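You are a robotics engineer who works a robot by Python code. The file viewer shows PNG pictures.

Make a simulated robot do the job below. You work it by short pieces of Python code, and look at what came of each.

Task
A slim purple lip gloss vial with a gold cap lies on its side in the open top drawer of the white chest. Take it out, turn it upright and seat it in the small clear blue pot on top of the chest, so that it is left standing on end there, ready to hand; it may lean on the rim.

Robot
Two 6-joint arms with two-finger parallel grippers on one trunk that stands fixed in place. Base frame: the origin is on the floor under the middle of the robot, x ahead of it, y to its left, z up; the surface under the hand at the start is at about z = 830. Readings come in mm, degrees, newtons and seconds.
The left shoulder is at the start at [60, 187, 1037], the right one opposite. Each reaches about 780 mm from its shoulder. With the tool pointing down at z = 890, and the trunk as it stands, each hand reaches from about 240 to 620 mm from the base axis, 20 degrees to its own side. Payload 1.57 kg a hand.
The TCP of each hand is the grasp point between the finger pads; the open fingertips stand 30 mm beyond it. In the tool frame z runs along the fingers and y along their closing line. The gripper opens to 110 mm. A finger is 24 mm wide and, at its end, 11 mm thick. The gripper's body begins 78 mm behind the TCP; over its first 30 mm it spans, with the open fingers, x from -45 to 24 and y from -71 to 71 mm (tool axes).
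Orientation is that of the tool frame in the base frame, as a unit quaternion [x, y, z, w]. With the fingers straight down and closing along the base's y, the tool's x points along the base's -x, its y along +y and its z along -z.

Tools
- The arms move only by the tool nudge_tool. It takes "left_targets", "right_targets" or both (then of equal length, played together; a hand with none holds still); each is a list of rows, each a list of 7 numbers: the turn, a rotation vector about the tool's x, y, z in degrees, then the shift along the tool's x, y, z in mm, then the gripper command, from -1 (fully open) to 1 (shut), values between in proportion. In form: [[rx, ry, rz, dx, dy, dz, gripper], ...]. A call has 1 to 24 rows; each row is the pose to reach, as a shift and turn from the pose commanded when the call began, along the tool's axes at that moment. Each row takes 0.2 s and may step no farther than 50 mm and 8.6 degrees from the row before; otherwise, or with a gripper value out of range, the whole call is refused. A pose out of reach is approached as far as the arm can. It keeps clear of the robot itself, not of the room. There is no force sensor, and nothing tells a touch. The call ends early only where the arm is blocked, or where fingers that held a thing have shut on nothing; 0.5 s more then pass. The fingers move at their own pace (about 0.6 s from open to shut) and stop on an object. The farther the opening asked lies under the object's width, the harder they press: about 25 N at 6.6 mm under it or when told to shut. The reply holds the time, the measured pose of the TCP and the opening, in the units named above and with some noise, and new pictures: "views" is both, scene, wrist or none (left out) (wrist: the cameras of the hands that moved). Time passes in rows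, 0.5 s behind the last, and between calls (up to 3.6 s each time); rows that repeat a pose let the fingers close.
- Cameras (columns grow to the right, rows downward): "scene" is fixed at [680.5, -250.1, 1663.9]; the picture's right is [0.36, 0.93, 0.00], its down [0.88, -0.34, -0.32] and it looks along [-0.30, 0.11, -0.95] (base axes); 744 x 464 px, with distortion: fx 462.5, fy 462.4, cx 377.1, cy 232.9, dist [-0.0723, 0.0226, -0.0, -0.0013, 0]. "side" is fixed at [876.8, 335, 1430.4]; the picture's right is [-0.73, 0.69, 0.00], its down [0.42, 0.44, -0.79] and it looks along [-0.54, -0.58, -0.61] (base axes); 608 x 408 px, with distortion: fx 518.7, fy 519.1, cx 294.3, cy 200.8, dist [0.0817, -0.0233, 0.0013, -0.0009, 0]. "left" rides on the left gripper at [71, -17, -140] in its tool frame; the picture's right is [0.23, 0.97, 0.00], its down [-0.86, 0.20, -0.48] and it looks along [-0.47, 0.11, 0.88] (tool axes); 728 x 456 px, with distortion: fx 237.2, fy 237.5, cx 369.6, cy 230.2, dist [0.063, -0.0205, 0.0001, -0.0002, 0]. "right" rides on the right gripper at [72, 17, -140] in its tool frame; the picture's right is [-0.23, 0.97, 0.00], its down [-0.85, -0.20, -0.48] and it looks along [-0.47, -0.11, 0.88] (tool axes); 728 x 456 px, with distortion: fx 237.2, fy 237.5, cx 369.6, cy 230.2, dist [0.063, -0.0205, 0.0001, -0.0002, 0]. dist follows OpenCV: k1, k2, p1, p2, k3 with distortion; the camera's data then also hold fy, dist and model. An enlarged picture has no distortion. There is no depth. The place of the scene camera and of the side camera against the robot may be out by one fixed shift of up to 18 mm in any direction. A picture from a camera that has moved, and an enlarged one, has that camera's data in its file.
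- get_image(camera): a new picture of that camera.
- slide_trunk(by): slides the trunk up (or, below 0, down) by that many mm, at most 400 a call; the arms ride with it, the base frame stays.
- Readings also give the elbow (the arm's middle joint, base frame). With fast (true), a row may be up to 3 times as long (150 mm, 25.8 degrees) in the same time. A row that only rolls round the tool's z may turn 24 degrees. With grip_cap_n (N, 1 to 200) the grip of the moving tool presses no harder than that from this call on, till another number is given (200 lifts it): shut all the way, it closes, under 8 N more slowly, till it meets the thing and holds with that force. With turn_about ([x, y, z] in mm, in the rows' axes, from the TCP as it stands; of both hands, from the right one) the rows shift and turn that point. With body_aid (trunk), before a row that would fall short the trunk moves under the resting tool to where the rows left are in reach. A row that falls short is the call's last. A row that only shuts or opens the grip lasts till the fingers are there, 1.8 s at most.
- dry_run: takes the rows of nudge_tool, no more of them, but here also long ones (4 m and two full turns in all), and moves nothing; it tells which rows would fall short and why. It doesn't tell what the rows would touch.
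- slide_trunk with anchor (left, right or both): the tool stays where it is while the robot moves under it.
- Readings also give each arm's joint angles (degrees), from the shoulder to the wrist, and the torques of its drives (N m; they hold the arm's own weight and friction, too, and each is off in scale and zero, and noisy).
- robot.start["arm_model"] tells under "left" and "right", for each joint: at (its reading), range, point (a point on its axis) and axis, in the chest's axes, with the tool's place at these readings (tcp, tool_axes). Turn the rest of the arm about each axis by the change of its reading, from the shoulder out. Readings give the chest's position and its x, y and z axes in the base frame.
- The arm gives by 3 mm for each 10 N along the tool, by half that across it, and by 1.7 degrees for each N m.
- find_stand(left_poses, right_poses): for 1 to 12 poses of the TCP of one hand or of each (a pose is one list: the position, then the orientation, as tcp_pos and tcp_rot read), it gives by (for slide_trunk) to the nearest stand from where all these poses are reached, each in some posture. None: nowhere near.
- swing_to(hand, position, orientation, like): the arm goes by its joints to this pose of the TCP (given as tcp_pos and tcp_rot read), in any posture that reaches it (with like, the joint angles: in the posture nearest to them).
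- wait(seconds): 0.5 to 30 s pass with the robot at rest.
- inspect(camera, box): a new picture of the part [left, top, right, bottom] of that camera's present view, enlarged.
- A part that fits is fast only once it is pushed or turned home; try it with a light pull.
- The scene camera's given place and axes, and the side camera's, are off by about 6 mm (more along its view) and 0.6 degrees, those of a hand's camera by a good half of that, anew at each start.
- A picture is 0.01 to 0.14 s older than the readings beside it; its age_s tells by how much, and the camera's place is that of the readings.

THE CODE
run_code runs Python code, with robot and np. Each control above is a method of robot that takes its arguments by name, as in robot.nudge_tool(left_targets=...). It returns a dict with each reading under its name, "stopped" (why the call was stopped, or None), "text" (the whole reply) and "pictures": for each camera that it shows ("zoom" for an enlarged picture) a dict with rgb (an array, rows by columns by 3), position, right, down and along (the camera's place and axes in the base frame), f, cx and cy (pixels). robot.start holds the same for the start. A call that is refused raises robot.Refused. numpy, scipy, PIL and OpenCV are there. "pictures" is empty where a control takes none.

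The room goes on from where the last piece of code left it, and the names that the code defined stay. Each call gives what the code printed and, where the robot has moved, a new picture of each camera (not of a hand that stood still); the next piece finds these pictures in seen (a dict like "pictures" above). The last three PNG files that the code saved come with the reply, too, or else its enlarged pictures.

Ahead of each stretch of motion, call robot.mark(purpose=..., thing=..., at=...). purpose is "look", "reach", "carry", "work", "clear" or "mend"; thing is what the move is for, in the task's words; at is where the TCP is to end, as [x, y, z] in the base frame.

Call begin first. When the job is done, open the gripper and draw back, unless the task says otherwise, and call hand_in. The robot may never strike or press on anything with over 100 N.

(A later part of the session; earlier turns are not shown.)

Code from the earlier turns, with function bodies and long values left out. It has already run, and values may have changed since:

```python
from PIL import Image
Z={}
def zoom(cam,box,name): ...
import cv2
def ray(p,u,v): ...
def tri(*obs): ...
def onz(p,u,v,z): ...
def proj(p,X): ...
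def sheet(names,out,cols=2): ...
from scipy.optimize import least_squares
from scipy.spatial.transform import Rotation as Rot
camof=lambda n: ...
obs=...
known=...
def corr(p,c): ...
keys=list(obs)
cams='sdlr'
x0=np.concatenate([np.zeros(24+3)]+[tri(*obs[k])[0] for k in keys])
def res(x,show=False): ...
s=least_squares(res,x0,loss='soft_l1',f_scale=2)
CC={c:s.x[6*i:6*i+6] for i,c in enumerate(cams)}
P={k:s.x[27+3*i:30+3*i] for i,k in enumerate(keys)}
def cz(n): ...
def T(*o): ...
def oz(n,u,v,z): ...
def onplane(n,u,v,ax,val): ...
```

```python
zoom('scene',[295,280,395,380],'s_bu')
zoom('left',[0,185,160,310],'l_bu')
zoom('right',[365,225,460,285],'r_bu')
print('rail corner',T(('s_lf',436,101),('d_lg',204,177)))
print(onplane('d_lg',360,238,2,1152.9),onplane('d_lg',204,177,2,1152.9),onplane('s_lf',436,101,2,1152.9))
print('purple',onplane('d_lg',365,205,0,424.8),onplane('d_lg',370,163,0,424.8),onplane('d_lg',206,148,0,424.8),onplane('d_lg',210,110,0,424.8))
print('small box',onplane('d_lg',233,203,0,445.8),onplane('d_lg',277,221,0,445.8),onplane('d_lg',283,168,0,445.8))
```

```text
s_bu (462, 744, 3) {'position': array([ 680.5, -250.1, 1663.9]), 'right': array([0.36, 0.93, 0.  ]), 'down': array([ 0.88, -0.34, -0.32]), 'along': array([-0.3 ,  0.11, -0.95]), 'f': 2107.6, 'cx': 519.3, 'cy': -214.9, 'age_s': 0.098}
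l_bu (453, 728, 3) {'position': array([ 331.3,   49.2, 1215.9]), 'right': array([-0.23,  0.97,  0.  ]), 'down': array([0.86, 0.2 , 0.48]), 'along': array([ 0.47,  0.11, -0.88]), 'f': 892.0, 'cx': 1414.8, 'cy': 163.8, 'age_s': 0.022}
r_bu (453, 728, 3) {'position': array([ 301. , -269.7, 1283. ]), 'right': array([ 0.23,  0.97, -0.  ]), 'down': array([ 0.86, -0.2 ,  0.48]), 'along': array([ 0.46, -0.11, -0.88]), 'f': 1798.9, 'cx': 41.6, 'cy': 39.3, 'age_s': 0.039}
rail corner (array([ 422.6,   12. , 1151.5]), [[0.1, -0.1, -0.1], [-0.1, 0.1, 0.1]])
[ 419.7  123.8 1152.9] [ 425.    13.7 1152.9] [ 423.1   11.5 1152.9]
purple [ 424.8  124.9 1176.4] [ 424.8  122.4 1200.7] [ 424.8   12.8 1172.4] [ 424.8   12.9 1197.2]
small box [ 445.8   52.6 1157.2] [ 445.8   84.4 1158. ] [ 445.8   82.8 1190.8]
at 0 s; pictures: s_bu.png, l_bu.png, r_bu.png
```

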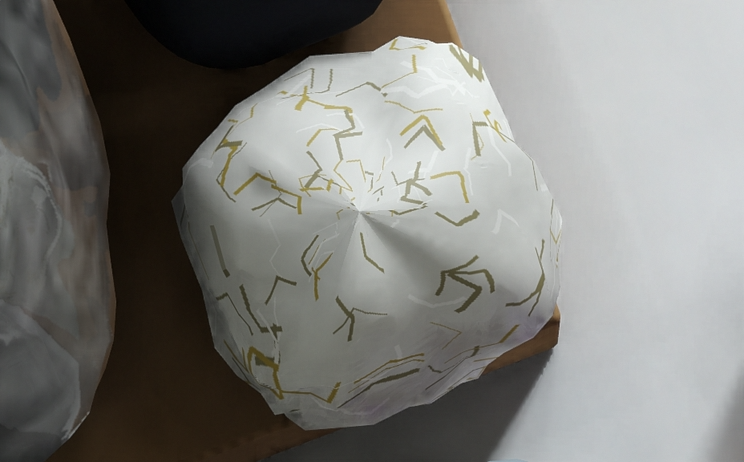

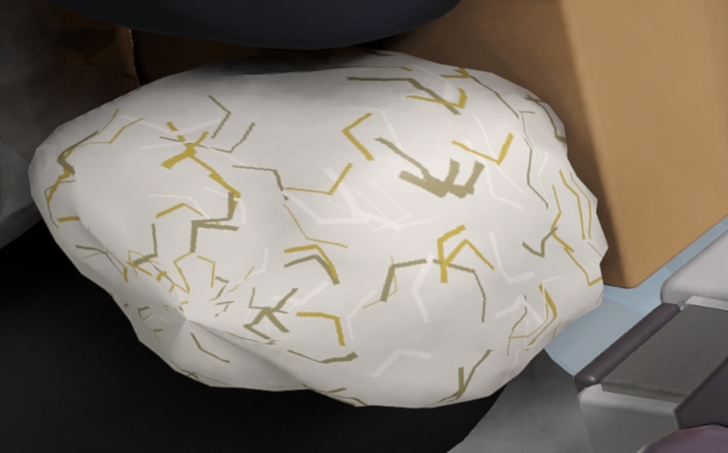

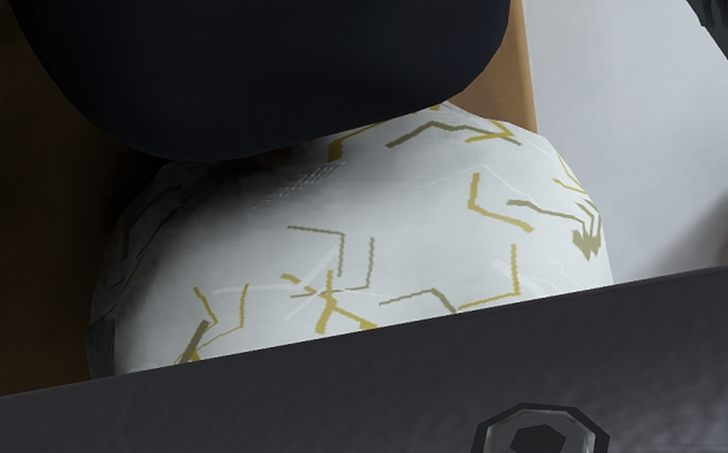

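```python
print('apex',T(('s_bu',358,212),('l_bu',185,322)))
print(T(('s_bu',461,173),('l_bu',339,318)),T(('s_bu',478,213),('l_bu',354,357)),T(('s_bu',305,98),('l_bu',190,152),('r_bu',328,293)))
print(T(('s_bu',383,271),('l_bu',227,362)),T(('s_bu',541,284),('l_bu',462,395)),T(('s_bu',441,272),('l_bu',310,390)))
# visual hull of the bundle
sil={'s_b':[(142,125),(146,108),(178,72),(205,55),(240,48),(256,41),(285,46),(297,55),(313,90),(327,108),(338,135),(335,185),(295,215),(245,238),(208,241),(190,230),(161,198)],
'l_bu':[(30,178),(36,148),(60,125),(135,88),(230,65),(370,50),(470,63),(535,92),(565,130),(597,200),(608,245),(603,303),(550,345),(490,398),(360,407),(305,390),(220,389),(175,372),(135,335),(115,300),(55,245)],
'd_b':[(229,88),(240,72),(262,58),(275,49),(300,44),(322,50),(345,66),(368,86),(374,112),(365,132),(346,147),(300,170),(268,160),(246,140),(232,112)]}
g=np.stack(np.meshgrid(np.arange(480,640,3.),np.arange(-340,-180,3.),np.arange(920,1060,3.),indexing='ij'),-1).reshape(-1,3)
keep=np.ones(len(g),bool)
for n,poly in sil.items():
    p=cz(n);d=g-p['position'];w=d@p['along'];u=p['cx']+p['f']*(d@p['right'])/w;v=p['cy']+p['f']*(d@p['down'])/w
    m=np.zeros(p['rgb'].shape[:2],np.uint8);cv2.fillPoly(m,[np.array(poly,np.int32)],1)
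    keep&=m[np.clip(v.round().astype(int),0,m.shape[0]-1),np.clip(u.round().astype(int),0,m.shape[1]-1)]>0
hull=g[keep];print(hull.min(0),hull.max(0))
for x in range(510,625,12): 
    print(x,[ (int(hull[(abs(hull[:,0]-x)<2)&(abs(hull[:,1]-y)<2)][:,2].max()) if ((abs(hull[:,0]-x)<2)&(abs(hull[:,1]-y)<2)).any() else 0) for y in range(-310,-199,15)])
AM=robot.start['arm_model'];chest0=np.array(robot.start['chest position'])
def fk(side,q,dz=0,all=False):
    m=AM[side];R=np.eye(3);t=np.zeros(3);pts=[]
    for i in range(7):
        a=np.array(m['axis'][i]);p=np.array(m['point'][i]);pts.append(R@p+t)
        if np.linalg.norm(a)<.5: continue
        Ri=Rot.from_rotvec(a/np.linalg.norm(a)*np.radians(q[i]-m['at'][i])).as_matrix()
        t=t+R@(p-Ri@p);R=R@Ri
    o=chest0+[1,0,dz]
    pos=R@np.array(m['tcp'])+t+o;Rt=R@np.array(m['tool_axes']).T
    return (pos,Rt,np.array(pts)+o) if all else (pos,Rt)
def ik(side,pos,R,q0=None,dz=0):
    m=AM[side];idx=[0,1,3,4,5,6];rg=np.array(m['range'])[idx]
    q0=np.array(m['at'] if q0 is None else q0,float)
    def f(x):
        q=np.zeros(7);q[idx]=x;p,Rt=fk(side,q,dz)
        return np.r_[p-pos,200*Rot.from_matrix(Rt@R.T).as_rotvec()]
    s=least_squares(f,np.clip(q0[idx],rg[:,0]+.01,rg[:,1]-.01),bounds=(rg[:,0],rg[:,1]))
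    q=np.zeros(7);q[idx]=s.x;return q,np.linalg.norm(s.fun)
print(fk('left',AM['left']['at']))
print('grey bag',T(('s_all',182,190),('d_all',180,100)),'purple',oz('s_all',520,392,1000),oz('s_all',445,462,1000),oz('s_all',520,392,950))
```

```text
apex (array([ 564.5, -255.5, 1018.1]), [[0.5, 0.5, -0.1], [-0.5, -0.5, 0.1]])
(array([ 562.7, -222.9, 1009.8]), [[0.1, 0.1, -0.0], [-0.1, -0.1, 0.0]]) (array([ 576.3, -222. , 1011.2]), [[0.3, 0.3, -0.0], [-0.3, -0.3, 0.0]]) (array([ 521.2, -261.2,  995.9]), [[0.2, -0.6, -0.0], [-1.0, -0.2, -0.7], [0.9, 0.8, 0.7]])
(array([ 582.8, -254.6, 1014.6]), [[0.2, 0.2, -0.0], [-0.2, -0.2, 0.0]]) (array([ 601.7, -210.7,  997.7]), [[0.7, 0.7, -0.0], [-0.7, -0.7, 0.0]]) (array([ 590.1, -237.4, 1013.4]), [[1.3, 1.3, -0.2], [-1.3, -1.3, 0.2]])
[ 504. -319.  920.] [ 621. -196. 1040.]
510 [0, 0, 0, 980, 980, 977, 959, 0]
522 [0, 989, 995, 995, 995, 995, 992, 971]
534 [983, 998, 1004, 1007, 1010, 1010, 1010, 1001]
546 [989, 1001, 1010, 1016, 1022, 1025, 1025, 1019]
558 [992, 1004, 1013, 1019, 1028, 1034, 1037, 1031]
570 [989, 1001, 1010, 1019, 1028, 1031, 1031, 1031]
582 [986, 998, 1010, 1019, 1022, 1022, 1022, 1022]
594 [920, 995, 1007, 1013, 1013, 1010, 1013, 1007]
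606 [0, 989, 1004, 1004, 1001, 1004, 998, 0]
618 [0, 0, 992, 992, 995, 992, 0, 0]
(array([ 400.7,   67.9, 1076.1]), array([[-1.,  0.,  0.],
       [ 0.,  1., -0.],
       [-0., -0., -1.]]))
grey bag (array([ 472.8, -397.8, 1020.3]), [[1.2, -0.5, -0.2], [-1.2, 0.5, 0.2]]) purple [ 728.8 -181.8 1000. ] [ 755.6 -258.7 1000. ] [ 733.8 -177.4  950. ]
at 0 s; pictures: none, as the robot has not moved
```

```python
from scipy.spatial import cKDTree
def boxpts(lo,hi,st=6):
    ax=[np.linspace(a,b,max(2,int(np.ceil((b-a)/st))+1)) for a,b in zip(lo,hi)]
    G=np.stack(np.meshgrid(*ax,indexing='ij'),-1).reshape(-1,3)
    return G[(np.isclose(G,lo)|np.isclose(G,hi)).any(1)]
def cylpts(r,z0,z1,st=8):
    return np.array([[r*np.cos(a),r*np.sin(a),z] for a in np.linspace(0,2*np.pi,28,endpoint=False) for z in np.arange(z0,z1+.1,st)])
def gparts(side,w):
    sg=1 if side=='right' else -1
    A=np.array([[-.23*sg,.97,0],[-.855,-.2*sg,-.48],[-.47,-.11*sg,.88]])
    return dict(fing=np.vstack([boxpts([-12,w/2,-5],[12,w/2+11,30],4),boxpts([-12,-w/2-11,-5],[12,-w/2,30],4),boxpts([-12,w/2,-78],[12,w/2+16,-5]),boxpts([-12,-w/2-16,-78],[12,-w/2,-5])]),
      body=np.vstack([boxpts([-24,-57,-128],[24,57,-78]),boxpts([-45,-18,-120],[-24,18,-78])]),
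      wrist=np.vstack([cylpts(37,-185,-128),cylpts(52,-290,-185)]),
      cam=np.vstack([boxpts([-16,-16,-30],[16,16,2])@A+[72,17*sg,-140],boxpts([30,8*sg-12,-165],[70,8*sg+12,-145])]))
def sdbox(Pn,lo,hi):
    lo=np.array(lo);hi=np.array(hi);q=np.abs(Pn-(lo+hi)/2)-(hi-lo)/2
    return np.linalg.norm(np.maximum(q,0),axis=1)+np.minimum(q.max(1),0)
def sdcyl(Pn,c,r,z1):
    a=np.hypot(Pn[:,0]-c[0],Pn[:,1]-c[1])-r;b=Pn[:,2]-z1
    return np.hypot(np.maximum(a,0),np.maximum(b,0))+np.minimum(np.maximum(a,b),0)
def sdell(Pn,c,r):
    r=np.array(r,float);p=Pn-c;k0=np.linalg.norm(p/r,axis=1);k1=np.linalg.norm(p/r/r,axis=1);return k0*(k0-1)/k1
HT=cKDTree(hull[hull[:,2]<1021])
POT=np.array([671.6,-249.1])
OB=dict(bundle=lambda p:HT.query(p)[0]-1.5,box=lambda p:sdbox(p,[335,-500,829],[618,-204,927]),
 pouch=lambda p:sdbox(p,[355,-315,926],[502,-205,1000]),can=lambda p:sdcyl(p,[640.7,-105.8],28,1097),perf=lambda p:sdcyl(p,[703,-116],30,952),
 grey=lambda p:sdell(p,[473,-400,1020],[135,85,110]),purple=lambda p:sdbox(p,[725,-270,829],[1000,-30,1150]),
 chest=lambda p:sdbox(p,[336,-520,810],[1100,-78.5,829]),wall=lambda p:sdbox(p,[367,-200,650],[377,105,784]),
 front=lambda p:np.minimum(sdbox(p,[367,96,650],[1100,105,784]),sdbox(p,[354,105,640],[1100,121,812])),
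 floor=lambda p:p[:,2]-658.5,
 pot=lambda p:np.hypot(np.hypot(*(p[:,:2]-POT).T)-29.4,np.maximum(p[:,2]-895,0))-1.5)
def clear(side,pos,R,w,n=4,skip=()):
    out=[]
    for k,pt in gparts(side,w).items():
        W=pt@R.T+pos
        for o,f in OB.items():
            if o not in skip: out.append((round(float(f(W).min()),1),k,o))
    return sorted(out)[:n]
R0=np.diag([-1.,1,-1])
rv=lambda v:Rot.from_rotvec(np.radians(np.array(v,float))).as_matrix()
for th in(18,20,23,26):
  for psi in(-6,-25):
    for gx in(0,10):
        R=rv([0,0,psi])@rv([0,-th,0])@R0;G=np.array([POT[0]+gx,POT[1],836+98]);pos=G-16*R[:,2]
        print(th,psi,gx,[(dz,round(ik('right',pos,R,dz=dz)[0][3]),round(ik('right',pos,R,dz=dz)[1])) for dz in(0,60,120)],clear('right',pos,R,34,3))
```

```text
18 -6 0 [(0, 14, 8), (60, 17, 0), (120, 32, 0)] [(12.7, 'body', 'bundle'), (15.2, 'fing', 'bundle'), (20.5, 'fing', 'pot')]
18 -6 10 [(0, 14, 14), (60, 14, 6), (120, 14, 2)] [(19.4, 'body', 'bundle'), (20.5, 'fing', 'pot'), (24.7, 'fing', 'bundle')]
18 -25 0 [(0, 14, 11), (60, 14, 3), (120, 22, 0)] [(5.6, 'body', 'bundle'), (7.3, 'fing', 'bundle'), (20.5, 'fing', 'pot')]
18 -25 10 [(0, 14, 17), (60, 14, 9), (120, 14, 6)] [(10.3, 'body', 'bundle'), (16.8, 'fing', 'bundle'), (17.3, 'fing', 'purple')]
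20 -6 0 [(0, 14, 2), (60, 35, 0), (120, 41, 0)] [(9.7, 'body', 'bundle'), (13.0, 'fing', 'bundle'), (20.3, 'fing', 'pot')]
20 -6 10 [(0, 14, 8), (60, 14, 0), (120, 30, 0)] [(16.1, 'body', 'bundle'), (20.2, 'fing', 'pot'), (21.0, 'cam', 'bundle')]
20 -25 0 [(0, 14, 6), (60, 27, 0), (120, 35, 0)] [(2.8, 'body', 'bundle'), (5.1, 'fing', 'bundle'), (20.3, 'fing', 'pot')]
20 -25 10 [(0, 14, 12), (60, 14, 4), (120, 14, 1)] [(7.2, 'body', 'bundle'), (14.4, 'fing', 'bundle'), (17.0, 'fing', 'purple')]
23 -6 0 [(0, 37, 0), (60, 47, 0), (120, 51, 0)] [(5.8, 'body', 'bundle'), (9.4, 'fing', 'bundle'), (15.3, 'cam', 'bundle')]
23 -6 10 [(0, 19, 0), (60, 39, 0), (120, 44, 0)] [(11.3, 'body', 'bundle'), (13.9, 'cam', 'bundle'), (18.4, 'fing', 'bundle')]
23 -25 0 [(0, 28, 0), (60, 42, 0), (120, 46, 0)] [(-0.2, 'body', 'bundle'), (2.2, 'fing', 'bundle'), (19.9, 'fing', 'pot')]
23 -25 10 [(0, 14, 4), (60, 31, 0), (120, 37, 0)] [(3.0, 'body', 'bundle'), (10.8, 'fing', 'bundle'), (16.6, 'fing', 'purple')]
26 -6 0 [(0, 48, 0), (60, 56, 0), (120, 59, 0)] [(1.7, 'body', 'bundle'), (5.7, 'fing', 'bundle'), (9.6, 'cam', 'bundle')]
26 -6 10 [(0, 40, 0), (60, 50, 0), (120, 53, 0)] [(6.5, 'body', 'bundle'), (7.4, 'cam', 'bundle'), (14.4, 'fing', 'bundle')]
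26 -25 0 [(0, 42, 0), (60, 51, 0), (120, 54, 0)] [(-1.3, 'body', 'bundle'), (-0.3, 'fing', 'bundle'), (19.7, 'fing', 'pot')]
26 -25 10 [(0, 32, 0), (60, 44, 0), (120, 47, 0)] [(-0.3, 'body', 'bundle'), (7.3, 'fing', 'bundle'), (16.2, 'fing', 'purple')]
at 0 s; pictures: none, as the robot has not moved
```

```python
B=P['bot'].copy();Cp=P['cap'].copy();B[2]=Cp[2]=667.0
u0=(Cp-B)/np.linalg.norm(Cp-B);print(u0)
def lgrasp(s,phi,opt,tipz=661.5):
    x=u0*opt;z=np.array([0,0,-1.]);R=np.c_[x,np.cross(z,x),z]
    R=rv(u0*phi)@R
    G=B+s*u0
    return G-(30-(667-tipz))*R[:,2],R
for opt in(1,-1):
  for s_ in(22,30,38):
    for phi in(0,5,8):
        pos,R=lgrasp(s_,phi,opt,663)
        print(opt,s_,phi,ik('left',pos,R,q0=[-24,50,0,90,0,40,-46 if opt==1 else 134])[0].round(),clear('left',pos,R,32,4))
```

```text
[-0.32  0.95  0.  ]
1 22 0 [-26.  61.   0.  92.  -0.  27. -46.] [(-4.1, 'body', 'wall'), (4.5, 'fing', 'floor'), (16.6, 'cam', 'front'), (19.5, 'fing', 'wall')]
1 22 5 [-23.  64.   0.  86.   6.  35. -53.] [(0.7, 'body', 'wall'), (2.2, 'fing', 'floor'), (13.6, 'cam', 'front'), (22.2, 'fing', 'wall')]
1 22 8 [-22.  65.   0.  82.   8.  39. -56.] [(0.8, 'fing', 'floor'), (6.2, 'body', 'wall'), (11.7, 'cam', 'front'), (23.9, 'fing', 'wall')]
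1 30 0 [-25.  61.   0.  94.  -0.  26. -46.] [(-5.0, 'body', 'wall'), (4.5, 'fing', 'floor'), (12.4, 'cam', 'front'), (16.9, 'fing', 'wall')]
1 30 5 [-23.  63.   0.  88.   6.  33. -54.] [(-1.9, 'body', 'wall'), (2.2, 'fing', 'floor'), (11.4, 'cam', 'front'), (19.6, 'fing', 'wall')]
1 30 8 [-21.  64.   0.  84.   8.  38. -57.] [(0.8, 'fing', 'floor'), (3.6, 'body', 'wall'), (10.7, 'cam', 'front'), (21.3, 'fing', 'wall')]
1 38 0 [-24.  60.   0.  95.  -0.  25. -47.] [(-4.6, 'body', 'wall'), (4.5, 'fing', 'floor'), (11.6, 'cam', 'front'), (14.3, 'fing', 'wall')]
1 38 5 [-22.  62.   0.  90.   6.  32. -55.] [(-4.4, 'body', 'wall'), (2.2, 'fing', 'floor'), (11.4, 'cam', 'front'), (17.0, 'fing', 'wall')]
1 38 8 [-20.  64.   0.  86.   8.  37. -58.] [(0.8, 'fing', 'floor'), (1.0, 'body', 'wall'), (10.7, 'cam', 'front'), (18.7, 'fing', 'wall')]
-1 22 0 [-26.  61.   0.  92.  -0.  27. 134.] [(-4.1, 'body', 'wall'), (4.5, 'fing', 'floor'), (4.9, 'cam', 'chest'), (19.5, 'fing', 'wall')]
-1 22 5 [-23.  64.   0.  86.   6.  35. 127.] [(0.7, 'body', 'wall'), (2.2, 'fing', 'floor'), (8.0, 'cam', 'chest'), (22.2, 'fing', 'wall')]
-1 22 8 [-22.  65.   0.  82.   8.  39. 124.] [(0.8, 'fing', 'floor'), (6.2, 'body', 'wall'), (10.3, 'cam', 'chest'), (23.9, 'fing', 'wall')]
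-1 30 0 [-25.  61.   0.  94.  -0.  26. 134.] [(-5.0, 'body', 'wall'), (4.5, 'fing', 'floor'), (11.1, 'cam', 'chest'), (16.9, 'fing', 'wall')]
-1 30 5 [-23.  63.   0.  88.   6.  33. 126.] [(-1.9, 'body', 'wall'), (2.2, 'fing', 'floor'), (15.0, 'cam', 'chest'), (19.6, 'fing', 'wall')]
-1 30 8 [-21.  64.   0.  84.   8.  38. 123.] [(0.8, 'fing', 'floor'), (3.6, 'body', 'wall'), (17.0, 'cam', 'chest'), (21.3, 'fing', 'wall')]
-1 38 0 [-24.  60.   0.  95.  -0.  25. 133.] [(-4.6, 'body', 'wall'), (4.5, 'fing', 'floor'), (14.3, 'fing', 'wall'), (18.0, 'cam', 'chest')]
-1 38 5 [-22.  62.   0.  90.   6.  32. 125.] [(-4.4, 'body', 'wall'), (2.2, 'fing', 'floor'), (17.0, 'fing', 'wall'), (18.3, 'body', 'front')]
-1 38 8 [-20.  64.   0.  86.   8.  37. 122.] [(0.8, 'fing', 'floor'), (1.0, 'body', 'wall'), (16.2, 'body', 'front'), (18.7, 'fing', 'wall')]
at 0 s; pictures: none, as the robot has not moved
```

```python
from scipy.spatial.transform import Slerp
def pose_of(r,side): return np.array(r[side+'_tcp_pos'],float),Rot.from_quat(r[side+'_tcp_rot']).as_matrix()
CMD={s_:pose_of(robot.start,s_) for s_ in('left','right')}
gcmd=lambda w:float(np.clip(1-2*w/110,-1,1))
def rows(side,path):
    p0,Rc=CMD[side]
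    return [[*np.degrees(Rot.from_matrix(Rc.T@R).as_rotvec()).tolist(),*(Rc.T@(p-p0)).tolist(),gcmd(w)] for p,R,w in path]
def steps(side,path):
    pp=[CMD[side]]+[(p,R) for p,R,w in path]
    return max(np.linalg.norm(a[0]-b[0]) for a,b in zip(pp,pp[1:])),max(np.degrees(Rot.from_matrix(a[1].T@b[1]).magnitude()) for a,b in zip(pp,pp[1:]))
def go(left=None,right=None,**kw):
    global last
    a={}
    if left: a['left_targets']=rows('left',left)
    if right: a['right_targets']=rows('right',right)
    last=robot.nudge_tool(**a,**kw)
    print('stopped',last['stopped'],'t',last['time'])
    for s_,pa in(('left',left),('right',right)):
        if pa:
            CMD[s_]=(pa[-1][0].copy(),pa[-1][1].copy());p,R=pose_of(last,s_)
            print(s_,p,'err',p-CMD[s_][0],np.degrees(Rot.from_matrix(R@CMD[s_][1].T).as_rotvec()),'open',last[s_+'_opening'],last[s_+'_joint angles'],last[s_+'_joint torques'])
    print('chest',last['chest position'])
    return last
def ease(t,a=.25):
    t=float(np.clip(t,0,1));v=1/(1-a)
    return v*t*t/(2*a) if t<a else (1-v*(1-t)**2/(2*a) if t>1-a else v*(t-a/2))
def bez(pts,t):
    pts=[np.array(p,float) for p in pts]
    while len(pts)>1: pts=[a*(1-t)+b*t for a,b in zip(pts,pts[1:])]
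    return pts[0]
def slerp(Ra,Rb,t): return Ra@Rot.from_rotvec(Rot.from_matrix(Ra.T@Rb).as_rotvec()*t).as_matrix()
def check(side,path,q0=None,dz=0,skip=()):
    q=q0
    for p,R,w in path:
        q,e=ik(side,p,R,q,dz);print(p.round(),q.round()[[0,1,3,4,5,6]],round(e,1),round(w),clear(side,p,R,max(w,17),2,skip))
    print('steps',steps(side,path))
pg,Rg=lgrasp(22,7,1,663);nrm=np.array([u0[1],-u0[0],0]);pg=pg+3*nrm
pre=pg-45*Rg[:,2]
N=16;p0,Ra=CMD['left']
path=[(bez([p0,pre-190*Rg[:,2],pre],ease(i/N)),slerp(Ra,Rg,ease(i/12)),110+(32-110)*min(1,i/6)) for i in range(1,N+1)]
check('left',path)
print(robot.dry_run(left_targets=rows('left',path))['text'])
```

```text
[ 402.   66. 1072.] [-20.  16.  79.   0.  85.  18.] 0.0 97 [(215.4, 'fing', 'pouch'), (222.8, 'body', 'can')]
[ 406.   63. 1062.] [-19.  17.  80.   0.  84.  14.] 0.0 84 [(216.7, 'fing', 'pouch'), (218.1, 'body', 'can')]
[ 412.   59. 1047.] [-19.  19.  81.   1.  81.   7.] 0.0 71 [(203.7, 'fing', 'front'), (207.4, 'body', 'can')]
[ 419.   53. 1024.] [-19.  21.  82.   2.  78.  -1.] 0.0 58 [(181.4, 'fing', 'front'), (188.7, 'fing', 'chest')]
[427.  47. 998.] [-19.  24.  83.   3.  74.  -9.] 0.0 45 [(156.5, 'fing', 'front'), (166.3, 'fing', 'chest')]
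[433.  41. 971.] [-20.  28.  83.   3.  71. -17.] 0.0 32 [(132.9, 'fing', 'front'), (144.8, 'fing', 'chest')]
[438.  36. 944.] [-20.  31.  84.   4.  68. -25.] 0.0 32 [(108.8, 'fing', 'front'), (121.9, 'fing', 'chest')]
[442.  31. 916.] [-20.  35.  84.   4.  64. -33.] 0.0 32 [(86.9, 'fing', 'front'), (101.7, 'fing', 'chest')]
[445.  27. 888.] [-20.  39.  84.   5.  61. -42.] 0.0 32 [(69.8, 'fing', 'front'), (84.9, 'fing', 'wall')]
[447.  24. 859.] [-20.  43.  84.   5.  58. -48.] 0.0 32 [(60.9, 'fing', 'wall'), (62.1, 'fing', 'front')]
[447.  21. 829.] [-21.  47.  84.   5.  55. -52.] 0.0 32 [(42.1, 'fing', 'wall'), (57.3, 'fing', 'front')]
[447.  18. 799.] [-21.  50.  84.   6.  51. -54.] 0.0 32 [(36.9, 'fing', 'wall'), (58.2, 'fing', 'front')]
[445.  16. 772.] [-21.  54.  84.   6.  48. -54.] 0.0 32 [(34.7, 'fing', 'wall'), (54.2, 'body', 'front')]
[443.  15. 753.] [-22.  56.  84.   6.  45. -54.] 0.0 32 [(33.0, 'fing', 'wall'), (47.0, 'body', 'front')]
[442.  15. 741.] [-22.  58.  84.   7.  44. -54.] 0.0 32 [(31.8, 'fing', 'wall'), (43.7, 'body', 'wall')]
[442.  15. 737.] [-22.  59.  84.   7.  43. -54.] 0.0 32 [(31.3, 'fing', 'wall'), (39.8, 'body', 'wall')]
steps (np.float64(30.166942655712017), np.float64(7.932088258501255))
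every row is in reach
at 0 s; pictures: scene, side
```

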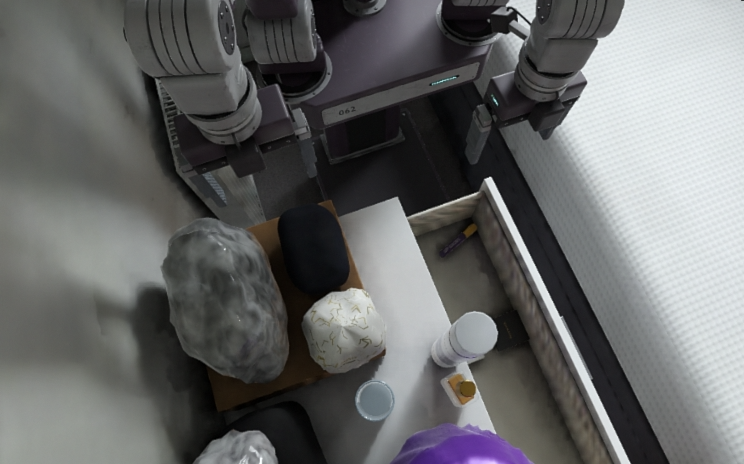

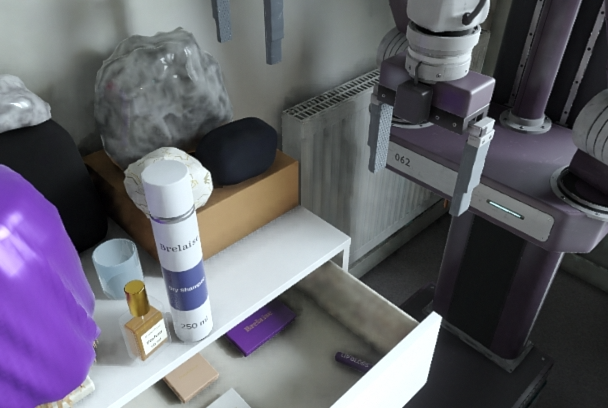

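```python
robot.mark(purpose='reach',thing='lip gloss vial',at=pg.round().tolist())
go(left=path)
zoom('left',[270,60,470,290],'l_pre')
zoom('scene',[400,170,530,290],'s_pre')
zoom('side',[290,270,430,400],'d_pre')
```

```text
stopped None t 4.3
left [442.6  14.3 739.6] err [ 0.91 -0.36  2.13] [-0.01  0.06 -0.25] open 31.9 [-21.7, 58.0, 0.0, 84.5, 6.6, 42.8, -54.7] [0.41, -12.88, 0.08, -3.13, 0.18, 0.02, -0.05]
chest [0.7, -0.5, 1035.9]
l_pre (453, 728, 3) {'position': array([420.1,  82.1, 879.5]), 'right': array([ 0.84,  0.53, -0.12]), 'down': array([ 0.52, -0.73,  0.45]), 'along': array([ 0.15, -0.44, -0.88]), 'f': 477.4, 'cx': 363.1, 'cy': 333.6, 'age_s': 0.03}
s_pre (462, 744, 3) {'position': array([ 680.5, -250.1, 1663.9]), 'right': array([0.36, 0.93, 0.  ]), 'down': array([ 0.88, -0.34, -0.32]), 'along': array([-0.3 ,  0.11, -0.95]), 'f': 1762.2, 'cx': 33.8, 'cy': 241.9, 'age_s': 0.073}
d_pre (410, 608, 3) {'position': array([ 876.8,  335. , 1430.4]), 'right': array([-0.73,  0.69,  0.  ]), 'down': array([ 0.42,  0.44, -0.79]), 'along': array([-0.54, -0.58, -0.61]), 'f': 1660.6, 'cx': 94.9, 'cy': -219.8, 'age_s': 0.058}
at 4 s; pictures: scene, left, side, l_pre.png, s_pre.png, d_pre.png
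```

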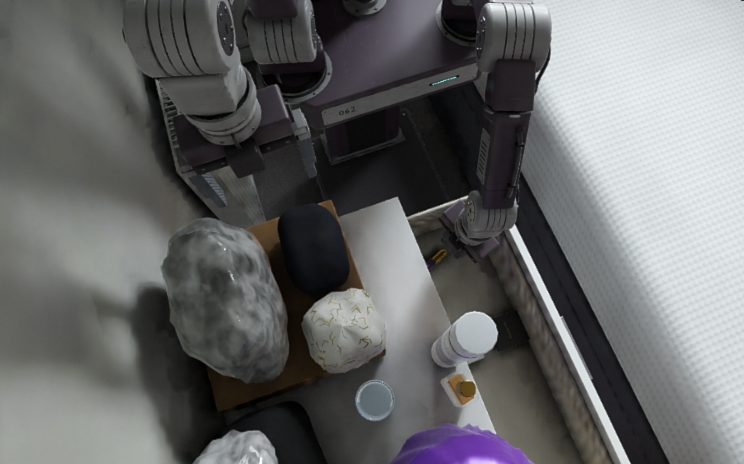

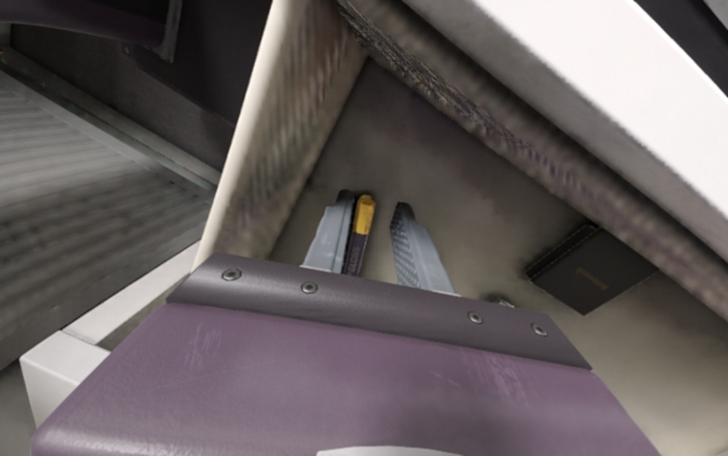

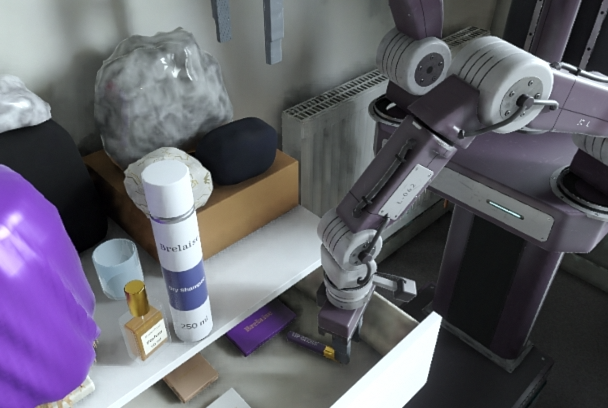

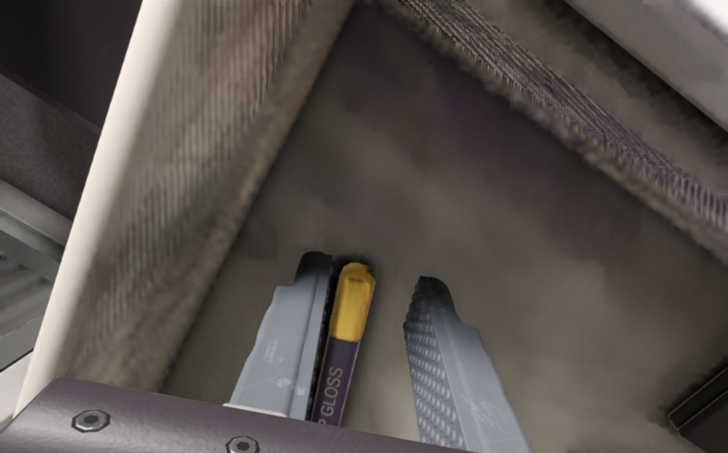

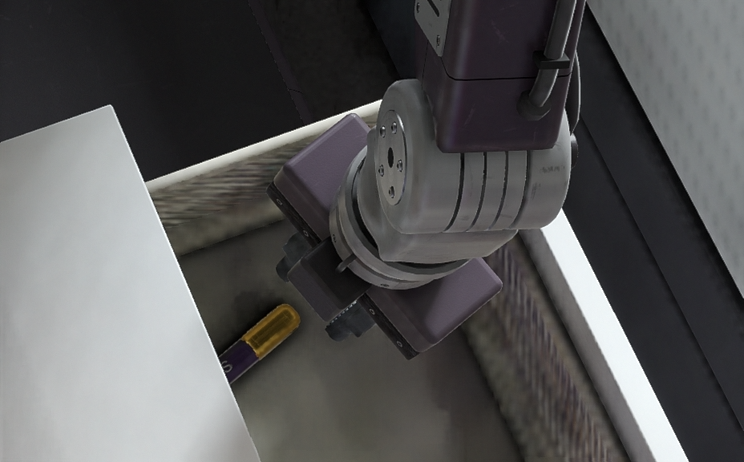

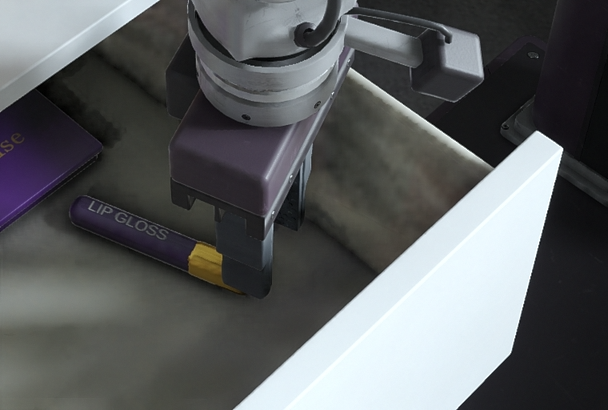

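```python
CC['l0']=CC['l'].copy()
RL0=pose_of(robot.start,'left')[1]
def handcorr(side,Rnow):
    c=CC[side[0]+'0'];M=Rnow@pose_of(robot.start,side)[1].T
    return np.r_[M@c[:3],M@c[3:]]
CC['r0']=CC['r'].copy()
CC['l']=handcorr('left',CMD['left'][1])*0
print('cap',T(('s_pre',295,311),('l_pre',359,264)))
print('bound',T(('s_pre',251,348),('l_pre',345,336),('d_pre',192,257)))
print('bot',oz('d_pre',72,207,667))
print('front',T(('d_pre',537,131),('s_lf',366,355)))
pl,Rl=pose_of(last,'left')
for sx in(12,-12):
  for sy in(16,-16):
    X=pl+Rl@[sx,sy,30];print(sx,sy,proj(cz('l_pre'),X),proj(cz('d_pre'),X),proj(cz('s_pre'),X))
zoom('side',[270,305,370,385],'d_v2')
zoom('left',[320,175,430,285],'l_v2')
zoom('scene',[405,225,485,290],'s_v2')
```

```text
cap (array([434.4,   6.3, 668.9]), [[1.0, 0.5, -0.1], [-1.0, -0.5, 0.1]])
bound (array([447.4, -27.2, 672.9]), [[1.5, 0.7, -0.2], [-1.4, -0.1, -0.1], [-0.1, -0.6, 0.3]])
bot [469.2 -98.8 667. ]
front (array([355.2, 104.5, 812.6]), [[0.1, -0.1, -0.1], [-0.1, 0.1, 0.1]])
12 16 [410.99 270.86] [270.02 284.82] [355.19 303.42]
12 -16 [327.44 252.35] [294.82 234.2 ] [318.12 259.79]
-12 16 [394.51 325.88] [226.84 266.12] [323.56 329.41]
-12 -16 [315.64 309.52] [252.37 216.45] [286.45 285.44]
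d_v2 (410, 608, 3) {'position': array([ 876.8,  335. , 1430.4]), 'right': array([-0.73,  0.69,  0.  ]), 'down': array([ 0.42,  0.44, -0.79]), 'along': array([-0.54, -0.58, -0.61]), 'f': 2709.4, 'cx': 170.3, 'cy': -541.1, 'age_s': 0.058}
l_v2 (453, 728, 3) {'position': array([420.1,  82.1, 879.5]), 'right': array([ 0.84,  0.53, -0.12]), 'down': array([ 0.52, -0.73,  0.45]), 'along': array([ 0.15, -0.44, -0.88]), 'f': 981.6, 'cx': 341.9, 'cy': 227.3, 'age_s': 0.03}
s_v2 (462, 744, 3) {'position': array([ 680.5, -250.1, 1663.9]), 'right': array([0.36, 0.93, 0.  ]), 'down': array([ 0.88, -0.34, -0.32]), 'along': array([-0.3 ,  0.11, -0.95]), 'f': 3267.1, 'cx': -109.8, 'cy': 55.9, 'age_s': 0.073}
at 4 s; pictures: d_v2.png, l_v2.png, s_v2.png
```

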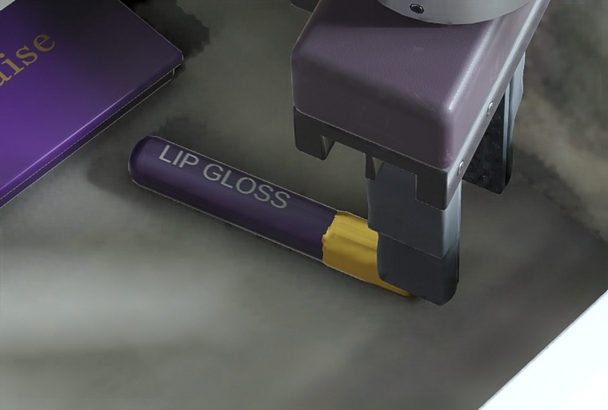

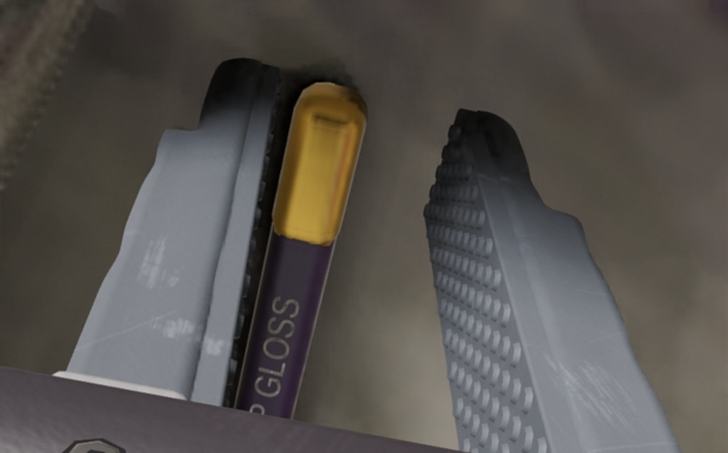

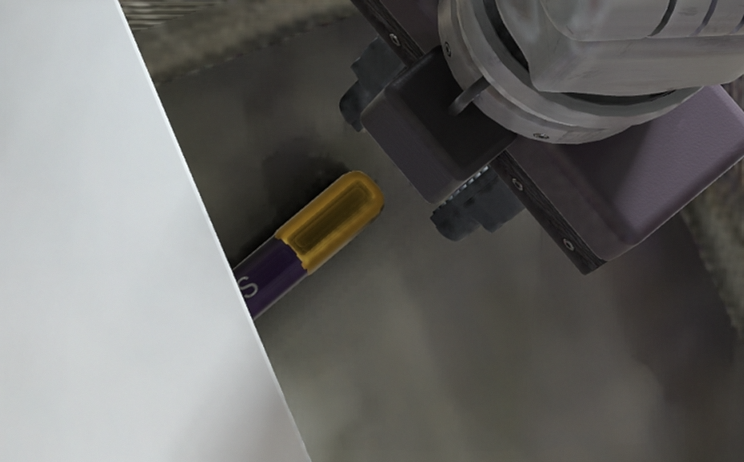

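```python
def corr2(p,c):  # correction in the camera's own axes
    A=np.c_[p['right'],p['down'],p['along']]
    return corr(p,np.r_[A@c[:3],A@c[3:]])
obs['cap2']=[('s_v2',376,184),('l_v2',335,86)]
obs['bound2']=[('s_v2',291,253),('l_v2',303,231),('d_v2',329,238)]
pl0,Rl0=pose_of(robot.start,'left');pr0,Rr0=pose_of(robot.start,'right')
tips=[(pl0,Rl0,109.9,sx,sy,o) for sx,sy,o in[(-1,-1,('d_lf',119,178)),(1,-1,('d_lf',165,151)),(-1,1,('d_lf',424,341)),(-1,-1,('s_lf',330,273)),(-1,1,('s_lf',671,154)),(1,-1,('l_w',261,243)),(-1,-1,('l_w',259,272)),(1,1,('l_w',565,312)),(-1,1,('l_w',543,361))]]
tips+=[(pr0,Rr0,110.2,sx,sy,o) for sx,sy,o in[(-1,-1,('d_rf',155,219)),(1,-1,('d_rf',213,200)),(-1,1,('d_rf',388,322)),(1,1,('r_box',369,195)),(-1,1,('r_box',372,258)),(1,-1,('r_box',27,272)),(-1,-1,('r_box',52,326))]]
tips+=[(pl,Rl,31.9,sx,sy,o) for sx,sy,o in[(1,1,('l_v2',459,110)),(-1,1,('l_v2',425,211)),(1,-1,('l_v2',280,70)),(1,-1,('d_v2',502,193))]]
def ba():
    global C2,P,sba
    keys=list(obs)
    x0=np.concatenate([np.zeros(29)]+[tri(*obs[k])[0] for k in keys])
    def res(x,show=False):
        C={c:x[6*i:6*i+6] for i,c in enumerate(cams)};sh=x[24:27];r=[sh/10,x[27:29]]
        for c in cams:
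            if c in 'sd':
                p=Z[c+'_vial'];A=np.c_[p['right'],p['down'],p['along']];r+=[(A@C[c][:3]-sh)/5,C[c][3:]/0.45]
            else: r+=[C[c][:3]/2.2,C[c][3:]/0.25]
        def one(X,o,k):
            p=corr2(Z[o[0]],C[camof(o[0])]);D=np.linalg.norm(X-p['position']);e=(proj(p,X)-o[1:])*D/p['f']
            if show and np.linalg.norm(e)>1: print(k,o[0],e)
            return e/(1.0 if D>300 else .6)
        for i,k in enumerate(keys):
            for o in obs[k]: r.append(one(x[29+3*i:32+3*i],o,k))
        for p,R,w,sx,sy,o in tips: r.append(one(p+R@[sx*(12+x[27]),sy*(w/2+x[28]),30],o,'tip'))
        return np.concatenate(r)
    sba=least_squares(res,x0,loss='soft_l1',f_scale=2);res(sba.x,True)
    C2={c:sba.x[6*i:6*i+6] for i,c in enumerate(cams)};print(C2,sba.x[27:29])
    P={k:sba.x[29+3*i:32+3*i] for i,k in enumerate(keys)}
    for k in P: print(k,P[k])
ba()
def cz(n): return corr2(Z[n],C2[camof(n)])
print('bot',oz('d_v2',131,160,667))
for z in(665,667,669):
  print(z,'L axis',oz('l_v2',329,115,z),oz('l_v2',303,231,z),oz('l_v2',265,410,z),'S',oz('s_v2',364,193,z),oz('s_v2',243,293,z),'D',oz('d_v2',150,165,z),oz('d_v2',329,238,z))
```

```text
bot r_vial [-0.87  0.57]
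boxtop s_box [1.05 0.74]
boxtop d_box [0.6  3.16]
boxtop l_b [-1.57  0.21]
boxbot d_box [-0.79 -0.73]
tip l_w [ 1.22 -1.34]
tip l_w [-0.26  9.07]
tip l_w [ 0.17 -1.73]
tip l_w [ 0.59 -1.8 ]
tip l_v2 [-1.25  0.35]
tip d_v2 [-0.87  0.67]
{'s': array([  7.14, -19.11,  13.86,   0.27,  -0.55,  -0.41]), 'd': array([19.5 ,  0.79,  6.96, -0.31, -0.51,  0.24]), 'l': array([-2.2 , -1.66, -1.65, -0.17,  0.06, -0.34]), 'r': array([ 3.29, -0.04,  4.09,  0.08, -0.01, -0.07])} [-1.15  1.3 ]
cap [401.88  94.31 665.75]
bot [438.5  -10.93 667.42]
bound [414.01  59.53 666.06]
fo [354.88 119.33 809.43]
fi [354.96 103.66 811.04]
cc [337.12 -79.54 829.01]
boxtop [ 341.54 -204.94  925.98]
boxbot [ 340.25 -208.88  828.93]
pot [ 672.74 -248.47  898.64]
can [ 640.46 -104.73 1097.67]
perf [ 703.37 -114.8   952.87]
cap2 [433.73   5.6  666.19]
bound2 [446.67 -29.14 669.43]
bot [472.5 -99.1 667. ]
665 L axis [436.4  -1.7 665. ] [447.3 -31.6 665. ] [467.7 -85.9 665. ] S [435.1   1.2 665. ] [451.9 -47.  665. ] D [468.1 -94.2 665. ] [444.9 -31.1 665. ]
667 L axis [436.2  -0.9 667. ] [447.  -30.6 667. ] [467.2 -84.3 667. ] S [435.5   0.7 667. ] [452.4 -47.4 667. ] D [469.2 -93.  667. ] [446.  -30.1 667. ]
669 L axis [436.   -0.2 669. ] [446.7 -29.5 669. ] [466.7 -82.7 669. ] S [436.    0.3 669. ] [452.8 -47.8 669. ] D [470.2 -91.9 669. ] [447.1 -29.1 669. ]
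at 4 s; pictures: none, as the robot has not moved
```

```python
B=np.array([471.8,-99.2,667.]);Cp=np.array([433.9,5.5,667.]);u0=(Cp-B)/np.linalg.norm(Cp-B);nrm=np.array([u0[1],-u0[0],0])
def lgrasp(s,phi,gam,w=30,gap=1.3):
    z=np.array([0,0,-1.]);R=np.c_[u0,np.cross(z,u0),z]
    R=rv(u0*phi)@rv(-nrm*gam)@R
    G=B+s*u0;pos=G-30*R[:,2]
    low=(gparts('left',w)['fing']@R.T+pos)[:,2].min()
    d=(low-658.5-gap)/-R[2,2]
    return pos+d*R[:,2],R,d
for s_ in(38,45,52):
  for gam in(12,16,20,24):
    for phi in(0,3):
        pos,R,d=lgrasp(s_,phi,gam)
        print(s_,gam,phi,round(d,1),ik('left',pos,R,q0=[-24,50,0,90,0,40,-46])[0].round()[[0,1,3,4,5,6]],clear('left',pos,R,30,3,('floor',)))
```

```text
38 12 0 4.8 [-28.  65.  85.  21.  23. -61.] [(-4.1, 'body', 'chest'), (9.1, 'wrist', 'chest'), (11.4, 'body', 'wall')]
38 12 3 3.4 [-26.  66.  82.  23.  28. -63.] [(-2.4, 'body', 'chest'), (12.2, 'wrist', 'chest'), (17.4, 'body', 'wall')]
38 16 0 4.0 [-26.  64.  89.  36.  19. -78.] [(3.5, 'body', 'chest'), (8.6, 'body', 'wall'), (13.3, 'cam', 'wall')]
38 16 3 2.6 [-25.  65.  86.  35.  24. -76.] [(5.9, 'body', 'chest'), (14.3, 'body', 'wall'), (19.6, 'cam', 'wall')]
38 20 0 3.3 [-24.  63.  93.  56.  17. -99.] [(5.2, 'body', 'wall'), (5.2, 'cam', 'wall'), (12.5, 'body', 'chest')]
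38 20 3 1.9 [-23.  64.  90.  50.  22. -93.] [(11.3, 'body', 'wall'), (11.8, 'cam', 'wall'), (14.2, 'body', 'chest')]
38 24 0 2.5 [ -22.   63.   96.   77.   18. -121.] [(-0.6, 'cam', 'wall'), (1.6, 'body', 'wall'), (9.7, 'cam', 'front')]
38 24 3 1.1 [ -21.   64.   93.   67.   22. -111.] [(5.0, 'cam', 'wall'), (7.8, 'body', 'wall'), (8.2, 'cam', 'front')]
45 12 0 4.8 [-27.  64.  87.  22.  22. -63.] [(1.3, 'body', 'chest'), (9.0, 'body', 'wall'), (15.6, 'wrist', 'chest')]
45 12 3 3.4 [-26.  65.  84.  24.  27. -65.] [(3.2, 'body', 'chest'), (15.0, 'body', 'wall'), (18.7, 'wrist', 'chest')]
45 16 0 4.0 [-25.  63.  91.  38.  18. -80.] [(6.2, 'body', 'wall'), (9.7, 'body', 'chest'), (12.1, 'cam', 'wall')]
45 16 3 2.6 [-24.  64.  88.  36.  23. -79.] [(12.0, 'body', 'wall'), (12.1, 'body', 'chest'), (18.0, 'cam', 'wall')]
45 20 0 3.3 [ -23.   63.   95.   59.   17. -103.] [(2.8, 'body', 'wall'), (3.6, 'cam', 'wall'), (13.6, 'cam', 'front')]
45 20 3 1.9 [-22.  63.  92.  52.  21. -96.] [(8.9, 'body', 'wall'), (9.8, 'cam', 'wall'), (10.6, 'cam', 'front')]
45 24 0 2.5 [ -21.   62.   98.   79.   18. -125.] [(-2.3, 'cam', 'wall'), (-0.0, 'body', 'wall'), (4.5, 'cam', 'front')]
45 24 3 1.1 [ -20.   63.   95.   69.   22. -114.] [(1.7, 'cam', 'front'), (2.7, 'cam', 'wall'), (5.4, 'body', 'wall')]
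52 12 0 4.8 [-26.  63.  89.  24.  21. -65.] [(6.7, 'body', 'wall'), (7.5, 'body', 'chest'), (19.4, 'cam', 'wall')]
52 12 3 3.4 [-25.  64.  85.  25.  26. -67.] [(9.6, 'body', 'chest'), (12.6, 'body', 'wall'), (24.8, 'cam', 'wall')]
52 16 0 4.0 [-25.  62.  93.  40.  18. -83.] [(3.8, 'body', 'wall'), (11.4, 'cam', 'wall'), (16.2, 'body', 'chest')]
52 16 3 2.6 [-23.  63.  90.  38.  23. -81.] [(9.6, 'body', 'wall'), (14.7, 'cam', 'front'), (16.7, 'cam', 'wall')]
52 20 0 3.3 [ -23.   62.   96.   62.   17. -106.] [(0.4, 'body', 'wall'), (3.1, 'cam', 'wall'), (7.0, 'cam', 'front')]
52 20 3 1.9 [-21.  63.  93.  54.  21. -99.] [(4.0, 'cam', 'front'), (6.5, 'body', 'wall'), (8.1, 'cam', 'wall')]
52 24 0 2.5 [ -21.   62.   99.   82.   18. -128.] [(-3.4, 'cam', 'wall'), (-2.4, 'body', 'wall'), (-2.1, 'cam', 'front')]
52 24 3 1.1 [ -19.   63.   96.   71.   21. -117.] [(-4.9, 'cam', 'front'), (0.8, 'cam', 'wall'), (3.0, 'body', 'wall')]
at 4 s; pictures: none, as the robot has not moved
```

```python
pg,Rg,d=lgrasp(45,2,16,32,1.5);print(pg,d)
N=9;p0,Ra=CMD['left']
path=[(bez([p0,pg-38*Rg[:,2],pg],ease(i/N,.3)),slerp(Ra,Rg,ease(i/6,.3)),32) for i in range(1,N+1)]
check('left',path,q0=last['left_joint angles'])
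print(robot.dry_run(left_targets=rows('left',path))['text'])
r=robot.get_image(camera='left');print(r['text'])
```

```text
[454.79 -49.54 693.07] 2.8647326483997384
[442.  12. 737.] [-22.  58.  85.   8.  42. -55.] 0.0 32 [(31.8, 'fing', 'wall'), (38.5, 'body', 'wall')]
[444.   3. 735.] [-22.  58.  87.  11.  38. -58.] 0.0 32 [(33.4, 'fing', 'wall'), (34.3, 'body', 'wall')]
[447. -11. 731.] [-22.  57.  89.  17.  33. -62.] 0.0 32 [(27.4, 'body', 'wall'), (32.3, 'body', 'chest')]
[449. -23. 726.] [-22.  58.  92.  24.  28. -69.] 0.0 32 [(18.8, 'body', 'wall'), (24.7, 'body', 'chest')]
[451. -33. 719.] [-23.  58.  93.  33.  24. -77.] 0.0 32 [(10.7, 'body', 'wall'), (18.8, 'body', 'chest')]
[453. -41. 710.] [-23.  60.  92.  36.  22. -80.] 0.0 32 [(9.3, 'body', 'wall'), (14.7, 'body', 'chest')]
[454. -47. 701.] [-24.  62.  90.  36.  22. -79.] 0.0 32 [(9.7, 'fing', 'floor'), (9.9, 'body', 'wall')]
[455. -49. 695.] [-24.  63.  89.  37.  22. -79.] 0.0 32 [(3.6, 'fing', 'floor'), (10.1, 'body', 'wall')]
[455. -50. 693.] [-24.  64.  89.  37.  22. -79.] 0.0 32 [(1.5, 'fing', 'floor'), (9.9, 'body', 'wall')]
steps (np.float64(13.976269091253041), np.float64(4.014317435070125))
every row is in reach
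taken
at 4 s; pictures: scene, side
```

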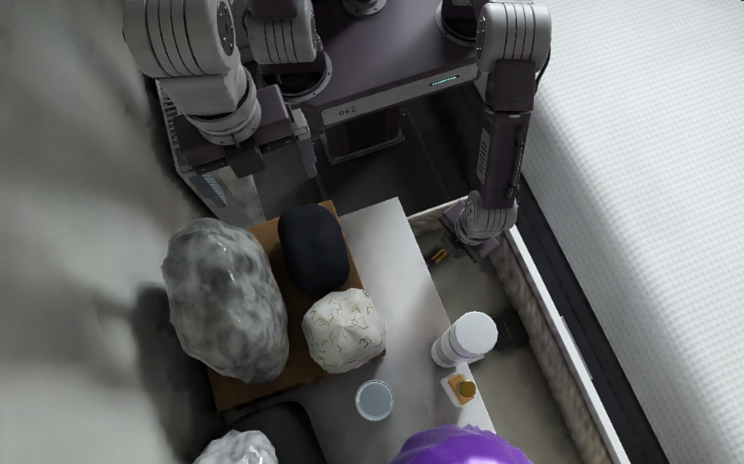

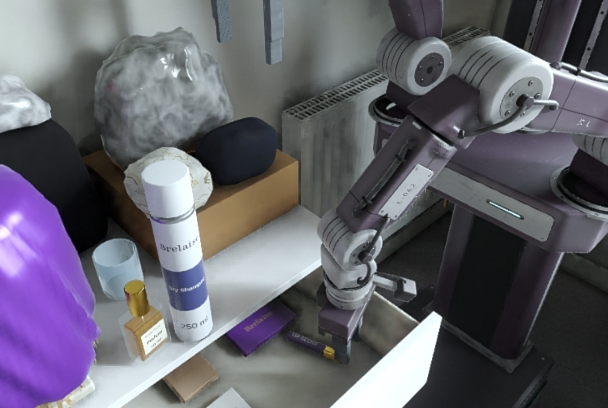

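```python
robot.mark(purpose='reach',thing='lip gloss vial',at=pg.round().tolist())
go(left=path)
zoom('left',[310,130,450,280],'l_g')
zoom('scene',[390,180,510,290],'s_g')
zoom('side',[260,270,410,390],'d_g')
```

```text
stopped None t 6.4
left [453.7 -49.  692.6] err [-1.09  0.54 -0.47] [0.03 0.28 0.19] open 31.9 [-24.3, 63.0, 0.0, 89.8, 37.4, 21.5, -79.7] [-0.08, -13.2, -0.09, -2.95, 0.25, -0.2, -0.03]
chest [0.7, -0.5, 1035.9]
l_g (453, 728, 3) {'position': array([405.5,  46.8, 809.2]), 'right': array([ 0.84,  0.54, -0.1 ]), 'down': array([ 0.45, -0.57,  0.69]), 'along': array([ 0.31, -0.62, -0.72]), 'f': 723.3, 'cx': 332.7, 'cy': 302.1, 'age_s': 0.044}
s_g (462, 744, 3) {'position': array([ 680.5, -250.1, 1663.9]), 'right': array([0.36, 0.93, 0.  ]), 'down': array([ 0.88, -0.34, -0.32]), 'along': array([-0.3 ,  0.11, -0.95]), 'f': 1927.6, 'cx': 65.9, 'cy': 221.9, 'age_s': 0.053}
d_g (410, 608, 3) {'position': array([ 876.8,  335. , 1430.4]), 'right': array([-0.73,  0.69,  0.  ]), 'down': array([ 0.42,  0.44, -0.79]), 'along': array([-0.54, -0.58, -0.61]), 'f': 1798.2, 'cx': 163.7, 'cy': -238.3, 'age_s': 0.038}
at 6 s; pictures: scene, left, side, l_g.png, s_g.png, d_g.png
```

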